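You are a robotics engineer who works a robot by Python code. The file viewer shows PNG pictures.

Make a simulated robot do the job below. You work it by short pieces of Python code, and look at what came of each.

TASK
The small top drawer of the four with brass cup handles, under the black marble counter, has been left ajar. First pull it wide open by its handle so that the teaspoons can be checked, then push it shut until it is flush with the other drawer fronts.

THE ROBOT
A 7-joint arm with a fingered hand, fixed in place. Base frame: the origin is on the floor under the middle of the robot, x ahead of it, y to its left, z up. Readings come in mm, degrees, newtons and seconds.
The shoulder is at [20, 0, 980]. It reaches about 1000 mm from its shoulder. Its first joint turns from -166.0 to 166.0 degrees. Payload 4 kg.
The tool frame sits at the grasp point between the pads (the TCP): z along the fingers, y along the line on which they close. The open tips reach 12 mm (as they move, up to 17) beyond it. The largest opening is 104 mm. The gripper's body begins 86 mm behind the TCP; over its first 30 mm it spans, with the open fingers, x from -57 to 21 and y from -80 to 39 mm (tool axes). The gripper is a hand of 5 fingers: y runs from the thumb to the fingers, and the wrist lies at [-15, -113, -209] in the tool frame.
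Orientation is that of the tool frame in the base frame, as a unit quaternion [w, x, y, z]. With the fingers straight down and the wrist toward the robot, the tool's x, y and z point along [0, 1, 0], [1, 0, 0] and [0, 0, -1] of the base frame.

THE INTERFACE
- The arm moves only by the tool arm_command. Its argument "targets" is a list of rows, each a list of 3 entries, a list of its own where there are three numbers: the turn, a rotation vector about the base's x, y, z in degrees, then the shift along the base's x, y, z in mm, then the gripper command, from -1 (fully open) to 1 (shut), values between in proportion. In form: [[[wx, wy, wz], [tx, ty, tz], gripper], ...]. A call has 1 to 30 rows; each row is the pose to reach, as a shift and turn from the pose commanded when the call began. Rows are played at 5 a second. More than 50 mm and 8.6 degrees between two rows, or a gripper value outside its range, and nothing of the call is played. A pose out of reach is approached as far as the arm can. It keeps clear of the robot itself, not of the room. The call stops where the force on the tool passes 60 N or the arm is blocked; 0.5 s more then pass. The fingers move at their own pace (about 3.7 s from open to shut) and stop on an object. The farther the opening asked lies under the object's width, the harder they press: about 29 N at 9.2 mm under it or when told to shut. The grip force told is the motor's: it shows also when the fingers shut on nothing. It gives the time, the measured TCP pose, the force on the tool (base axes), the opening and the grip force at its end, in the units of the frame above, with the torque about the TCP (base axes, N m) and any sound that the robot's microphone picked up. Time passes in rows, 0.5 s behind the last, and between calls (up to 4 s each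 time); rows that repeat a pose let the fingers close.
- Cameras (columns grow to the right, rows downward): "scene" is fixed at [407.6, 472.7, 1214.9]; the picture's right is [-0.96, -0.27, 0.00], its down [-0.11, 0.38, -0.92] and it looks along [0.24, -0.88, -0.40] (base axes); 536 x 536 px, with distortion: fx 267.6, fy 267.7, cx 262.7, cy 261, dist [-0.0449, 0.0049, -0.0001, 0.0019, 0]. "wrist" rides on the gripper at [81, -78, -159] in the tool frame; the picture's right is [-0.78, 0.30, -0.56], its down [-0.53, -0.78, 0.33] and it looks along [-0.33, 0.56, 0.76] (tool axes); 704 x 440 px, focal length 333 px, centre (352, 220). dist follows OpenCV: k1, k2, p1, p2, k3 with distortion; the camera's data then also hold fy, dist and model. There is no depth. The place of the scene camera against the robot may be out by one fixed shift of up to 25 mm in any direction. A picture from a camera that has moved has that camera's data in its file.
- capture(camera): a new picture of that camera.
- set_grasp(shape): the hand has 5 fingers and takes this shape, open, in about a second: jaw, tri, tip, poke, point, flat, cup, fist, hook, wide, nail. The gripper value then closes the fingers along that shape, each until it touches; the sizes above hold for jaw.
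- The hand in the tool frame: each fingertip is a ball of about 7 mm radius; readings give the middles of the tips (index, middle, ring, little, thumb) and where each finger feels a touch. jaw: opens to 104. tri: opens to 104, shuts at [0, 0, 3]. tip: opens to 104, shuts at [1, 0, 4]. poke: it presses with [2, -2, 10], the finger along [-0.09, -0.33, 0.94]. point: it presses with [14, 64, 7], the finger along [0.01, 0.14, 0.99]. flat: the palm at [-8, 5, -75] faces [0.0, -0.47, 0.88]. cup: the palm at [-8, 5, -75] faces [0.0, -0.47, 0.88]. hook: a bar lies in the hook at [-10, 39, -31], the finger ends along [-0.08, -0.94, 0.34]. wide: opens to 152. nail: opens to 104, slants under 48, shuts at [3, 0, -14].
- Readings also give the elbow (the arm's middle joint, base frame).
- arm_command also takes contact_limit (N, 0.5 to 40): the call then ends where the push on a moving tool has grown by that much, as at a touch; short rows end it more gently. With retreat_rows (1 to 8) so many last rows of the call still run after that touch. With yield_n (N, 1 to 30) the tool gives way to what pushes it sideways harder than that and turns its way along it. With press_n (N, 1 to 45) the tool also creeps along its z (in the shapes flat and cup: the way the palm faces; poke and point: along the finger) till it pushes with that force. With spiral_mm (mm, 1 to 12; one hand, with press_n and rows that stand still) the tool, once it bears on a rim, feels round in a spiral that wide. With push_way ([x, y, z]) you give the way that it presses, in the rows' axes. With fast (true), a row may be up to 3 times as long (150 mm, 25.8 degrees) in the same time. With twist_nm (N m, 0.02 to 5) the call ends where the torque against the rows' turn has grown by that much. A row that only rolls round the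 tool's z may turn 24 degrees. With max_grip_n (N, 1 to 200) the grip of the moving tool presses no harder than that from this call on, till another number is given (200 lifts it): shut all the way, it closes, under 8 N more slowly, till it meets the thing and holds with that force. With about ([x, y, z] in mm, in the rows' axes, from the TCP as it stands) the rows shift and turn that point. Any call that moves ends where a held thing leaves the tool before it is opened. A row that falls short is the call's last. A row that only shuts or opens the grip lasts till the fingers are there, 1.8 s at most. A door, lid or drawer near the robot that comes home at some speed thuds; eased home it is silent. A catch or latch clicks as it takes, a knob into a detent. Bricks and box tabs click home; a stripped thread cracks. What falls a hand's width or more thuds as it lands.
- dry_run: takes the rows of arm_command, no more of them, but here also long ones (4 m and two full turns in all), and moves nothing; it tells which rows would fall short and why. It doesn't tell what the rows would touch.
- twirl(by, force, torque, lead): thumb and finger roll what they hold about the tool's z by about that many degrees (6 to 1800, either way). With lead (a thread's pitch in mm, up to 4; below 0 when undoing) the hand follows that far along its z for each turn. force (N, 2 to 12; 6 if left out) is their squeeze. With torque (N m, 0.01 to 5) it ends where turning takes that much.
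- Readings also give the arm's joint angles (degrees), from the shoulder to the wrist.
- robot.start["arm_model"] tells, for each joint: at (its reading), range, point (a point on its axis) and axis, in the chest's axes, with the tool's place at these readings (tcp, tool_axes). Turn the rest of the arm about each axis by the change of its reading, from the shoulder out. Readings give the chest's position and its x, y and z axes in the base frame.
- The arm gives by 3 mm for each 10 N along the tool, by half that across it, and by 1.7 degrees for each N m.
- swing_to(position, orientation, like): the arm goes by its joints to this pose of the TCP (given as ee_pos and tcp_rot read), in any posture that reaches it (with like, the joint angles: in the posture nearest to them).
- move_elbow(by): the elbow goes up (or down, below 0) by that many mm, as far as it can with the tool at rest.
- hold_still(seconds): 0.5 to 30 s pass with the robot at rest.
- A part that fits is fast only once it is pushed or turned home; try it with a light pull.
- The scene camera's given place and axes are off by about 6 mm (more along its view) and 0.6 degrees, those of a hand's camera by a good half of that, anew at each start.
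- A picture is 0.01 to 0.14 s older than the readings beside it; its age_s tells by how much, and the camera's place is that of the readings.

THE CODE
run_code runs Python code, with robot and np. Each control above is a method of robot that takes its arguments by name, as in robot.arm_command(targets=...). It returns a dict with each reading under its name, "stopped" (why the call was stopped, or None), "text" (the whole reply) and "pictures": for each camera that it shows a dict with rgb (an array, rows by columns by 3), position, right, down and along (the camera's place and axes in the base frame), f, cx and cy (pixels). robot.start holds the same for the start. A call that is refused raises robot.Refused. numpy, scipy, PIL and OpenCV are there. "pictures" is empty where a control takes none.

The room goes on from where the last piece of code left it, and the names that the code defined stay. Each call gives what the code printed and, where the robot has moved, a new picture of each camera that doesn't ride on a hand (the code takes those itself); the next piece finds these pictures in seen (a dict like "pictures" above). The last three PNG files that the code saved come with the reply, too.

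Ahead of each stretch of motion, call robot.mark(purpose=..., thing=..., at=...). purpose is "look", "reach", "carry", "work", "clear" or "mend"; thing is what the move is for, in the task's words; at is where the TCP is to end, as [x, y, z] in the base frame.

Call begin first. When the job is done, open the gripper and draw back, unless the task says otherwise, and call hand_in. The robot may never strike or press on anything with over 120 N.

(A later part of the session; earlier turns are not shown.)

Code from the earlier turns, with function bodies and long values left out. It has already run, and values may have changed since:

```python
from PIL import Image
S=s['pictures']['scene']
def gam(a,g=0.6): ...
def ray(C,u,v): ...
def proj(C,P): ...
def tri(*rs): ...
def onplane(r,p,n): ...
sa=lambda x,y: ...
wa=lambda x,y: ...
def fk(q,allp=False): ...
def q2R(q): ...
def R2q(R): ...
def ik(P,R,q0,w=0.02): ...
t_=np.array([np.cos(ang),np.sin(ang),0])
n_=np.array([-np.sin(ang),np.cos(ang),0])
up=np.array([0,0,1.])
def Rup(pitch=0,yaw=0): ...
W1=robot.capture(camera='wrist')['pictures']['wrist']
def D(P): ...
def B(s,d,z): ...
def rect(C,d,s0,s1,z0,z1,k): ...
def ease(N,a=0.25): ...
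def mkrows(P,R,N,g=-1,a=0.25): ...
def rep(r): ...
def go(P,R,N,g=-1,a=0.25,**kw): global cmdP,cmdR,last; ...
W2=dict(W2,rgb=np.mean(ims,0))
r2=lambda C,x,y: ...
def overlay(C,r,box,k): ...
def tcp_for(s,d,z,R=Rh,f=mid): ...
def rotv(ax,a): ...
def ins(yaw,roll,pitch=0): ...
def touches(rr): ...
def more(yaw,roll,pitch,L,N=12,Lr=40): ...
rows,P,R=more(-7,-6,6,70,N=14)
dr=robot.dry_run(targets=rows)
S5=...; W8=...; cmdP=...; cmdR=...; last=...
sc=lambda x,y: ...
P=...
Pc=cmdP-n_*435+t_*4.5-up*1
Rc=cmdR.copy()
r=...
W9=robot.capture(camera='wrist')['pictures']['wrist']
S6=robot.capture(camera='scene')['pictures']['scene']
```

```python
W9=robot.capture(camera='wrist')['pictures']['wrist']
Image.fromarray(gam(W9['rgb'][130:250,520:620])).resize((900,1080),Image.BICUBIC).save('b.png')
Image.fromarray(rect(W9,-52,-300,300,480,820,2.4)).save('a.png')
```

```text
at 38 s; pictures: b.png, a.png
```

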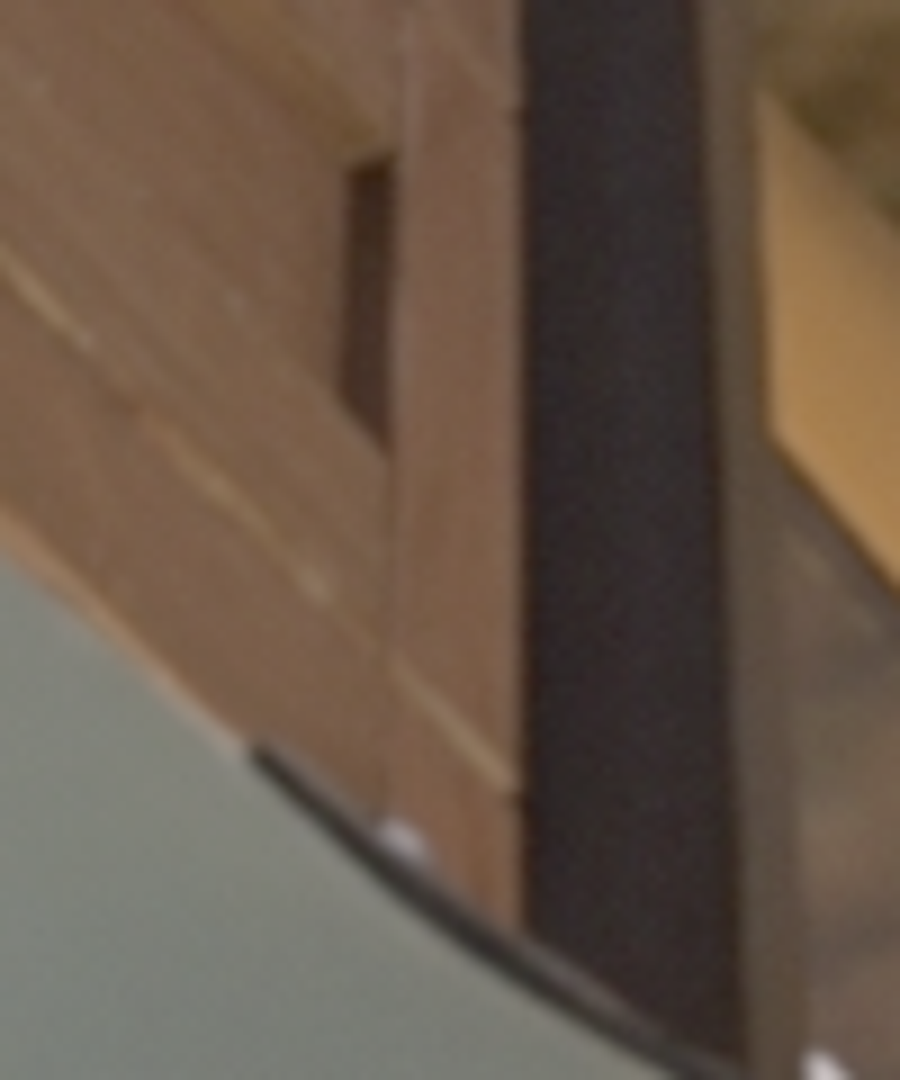

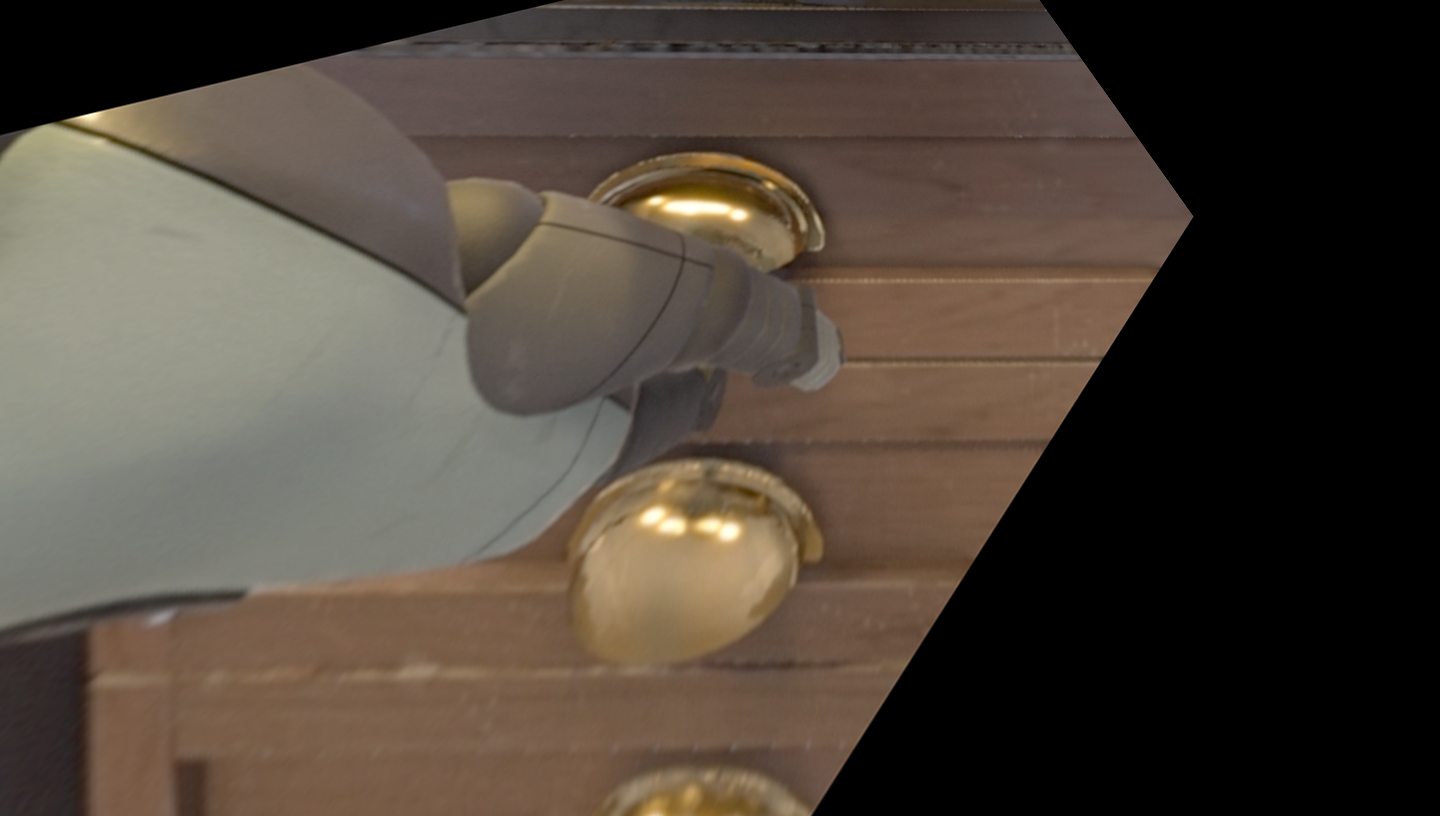

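```python
cmdP=np.array(last['ee_pos']);cmdR=q2R(last['tcp_rot'])
ring=np.array(last['fingertips'][2]);C0=cmdP+cmdR@ring;rows=[]
for k,dz,dd in [(.3,1,-.3),(.7,4,-.6),(1,9,-.8),(1,16,-.8),(1,23,-.5),(1,28,1),(1,30,6),(1,30,18),(1,30,38),(1,30,64),(1,30,92),(1,30,118),(1,30,138),(1,30,150),(1,30,155)]:
    R=rotv(up,5*k)@cmdR;P=C0-up*dz+n_*dd-R@ring
    rows.append([[0,0,5*k],list(P-cmdP),-1])
dr=robot.dry_run(targets=rows);print(dr['text'])
if dr['text'].startswith('every row'):
    robot.mark(purpose='clear',thing='brass cup handle of the small top drawer',at=list(P))
    r=robot.arm_command(targets=rows);rep(r);touches(r);last=r;cmdP=P;cmdR=R
W10=robot.capture(camera='wrist')['pictures']['wrist']
Image.fromarray(rect(W10,-52,-320,300,400,830,2.3)).save('b.png')
S7=robot.capture(camera='scene')['pictures']['scene']
Image.fromarray(np.hstack([gam(S['rgb']),gam(S7['rgb'])])).resize((1608,804),Image.BICUBIC).save('a.png')
```

```text
every row is in reach
fingertips at the last pose, as now bent (base frame): [[235.0, -545.0, 692.0], [252.0, -535.0, 689.0], [258.0, -517.0, 694.0], [258.0, -493.0, 703.0], [190.0, -561.0, 674.0]]
t: 41.8
ee_pos: [250.2, -548.7, 726.3]
tcp_rot: [-0.32, 0.287, -0.613, 0.663]
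contact_force: [0.6, 0.3, -0.2]
wrist_torque: [0.03, 0.01, -0.01]
opening: 40.2
grasp_force: 0.0
shape: hook
fingertips: [[8.6, 33.1, -16.8], [-10.6, 36.9, -9.7], [-29.0, 31.5, -16.1], [-47.1, 21.0, -30.7], [48.6, 48.7, -41.4]]
joint angles: [49.0, 65.3, -35.9, 110.1, -41.0, -68.6, -143.6]
elbow: [246.9, -260.5, 1138.7]
joints allow a turn about the tool's z of: [360.0, -70.0]
chest position: [-0.3, -0.5, 980.3]
chest axes: [[1.0, 0.0, 0.0], [0.0, 1.0, 0.0], [0.0, 0.0, 1.0]]
TCP sdz [ -6.3 101.2 726.3] F sdz [ 0.6 -0.2 -0.2] stopped None
tips sdz [array([-16.1, 114.1, 691.8]), array([  3.9, 109. , 688.8]), array([ 21.3, 117.9, 693.9]), array([ 37.4, 135.3, 703.4]), array([-58.3, 132.6, 673.7])]
touch sdz []
at 42 s; pictures: scene, b.png, a.png
```

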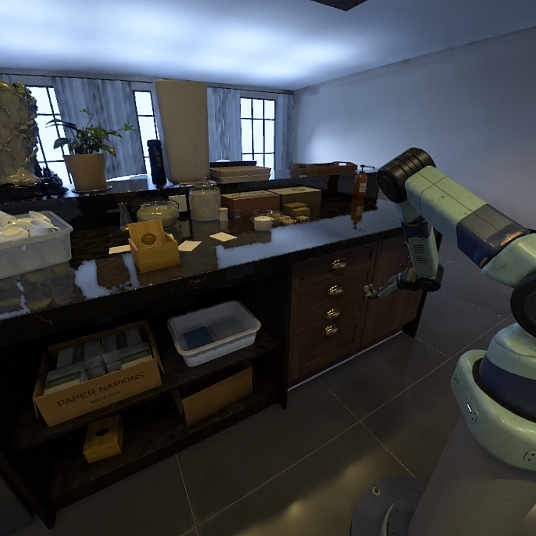

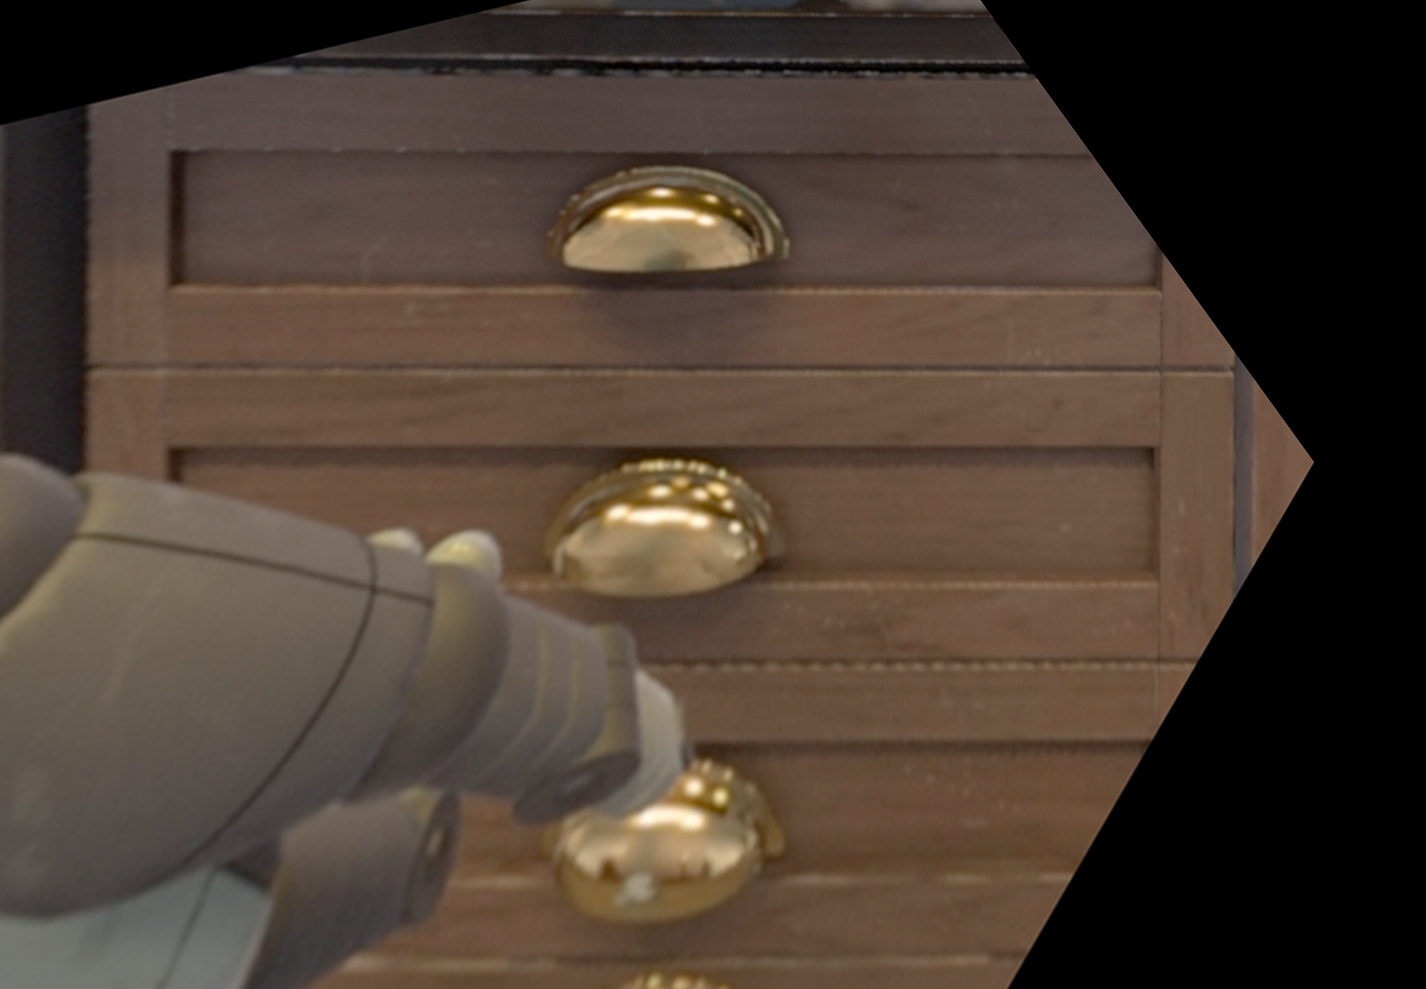

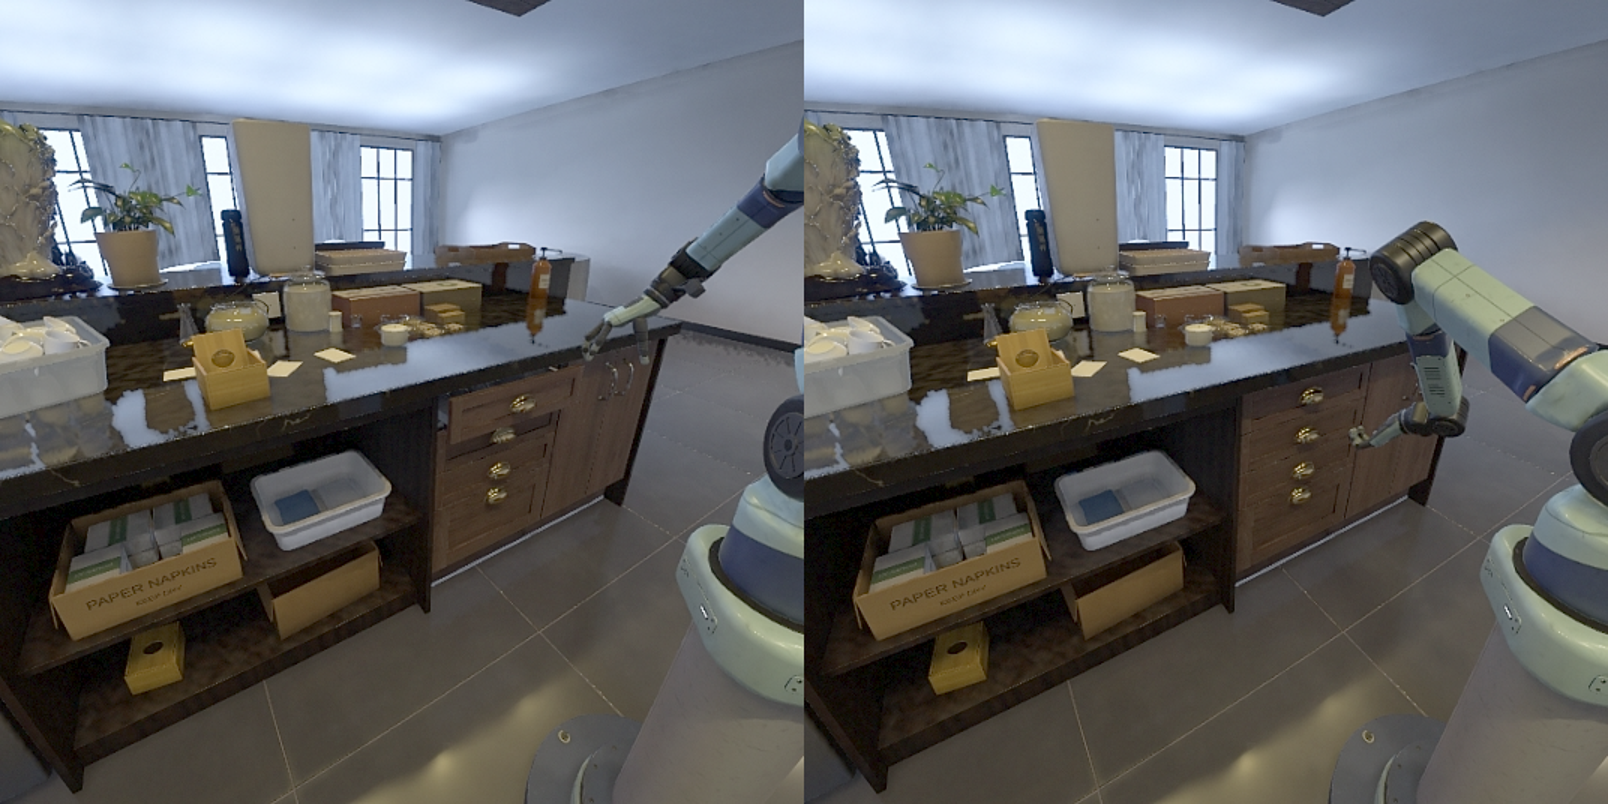

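Request:
hand_in()

```text
Handed in.
```

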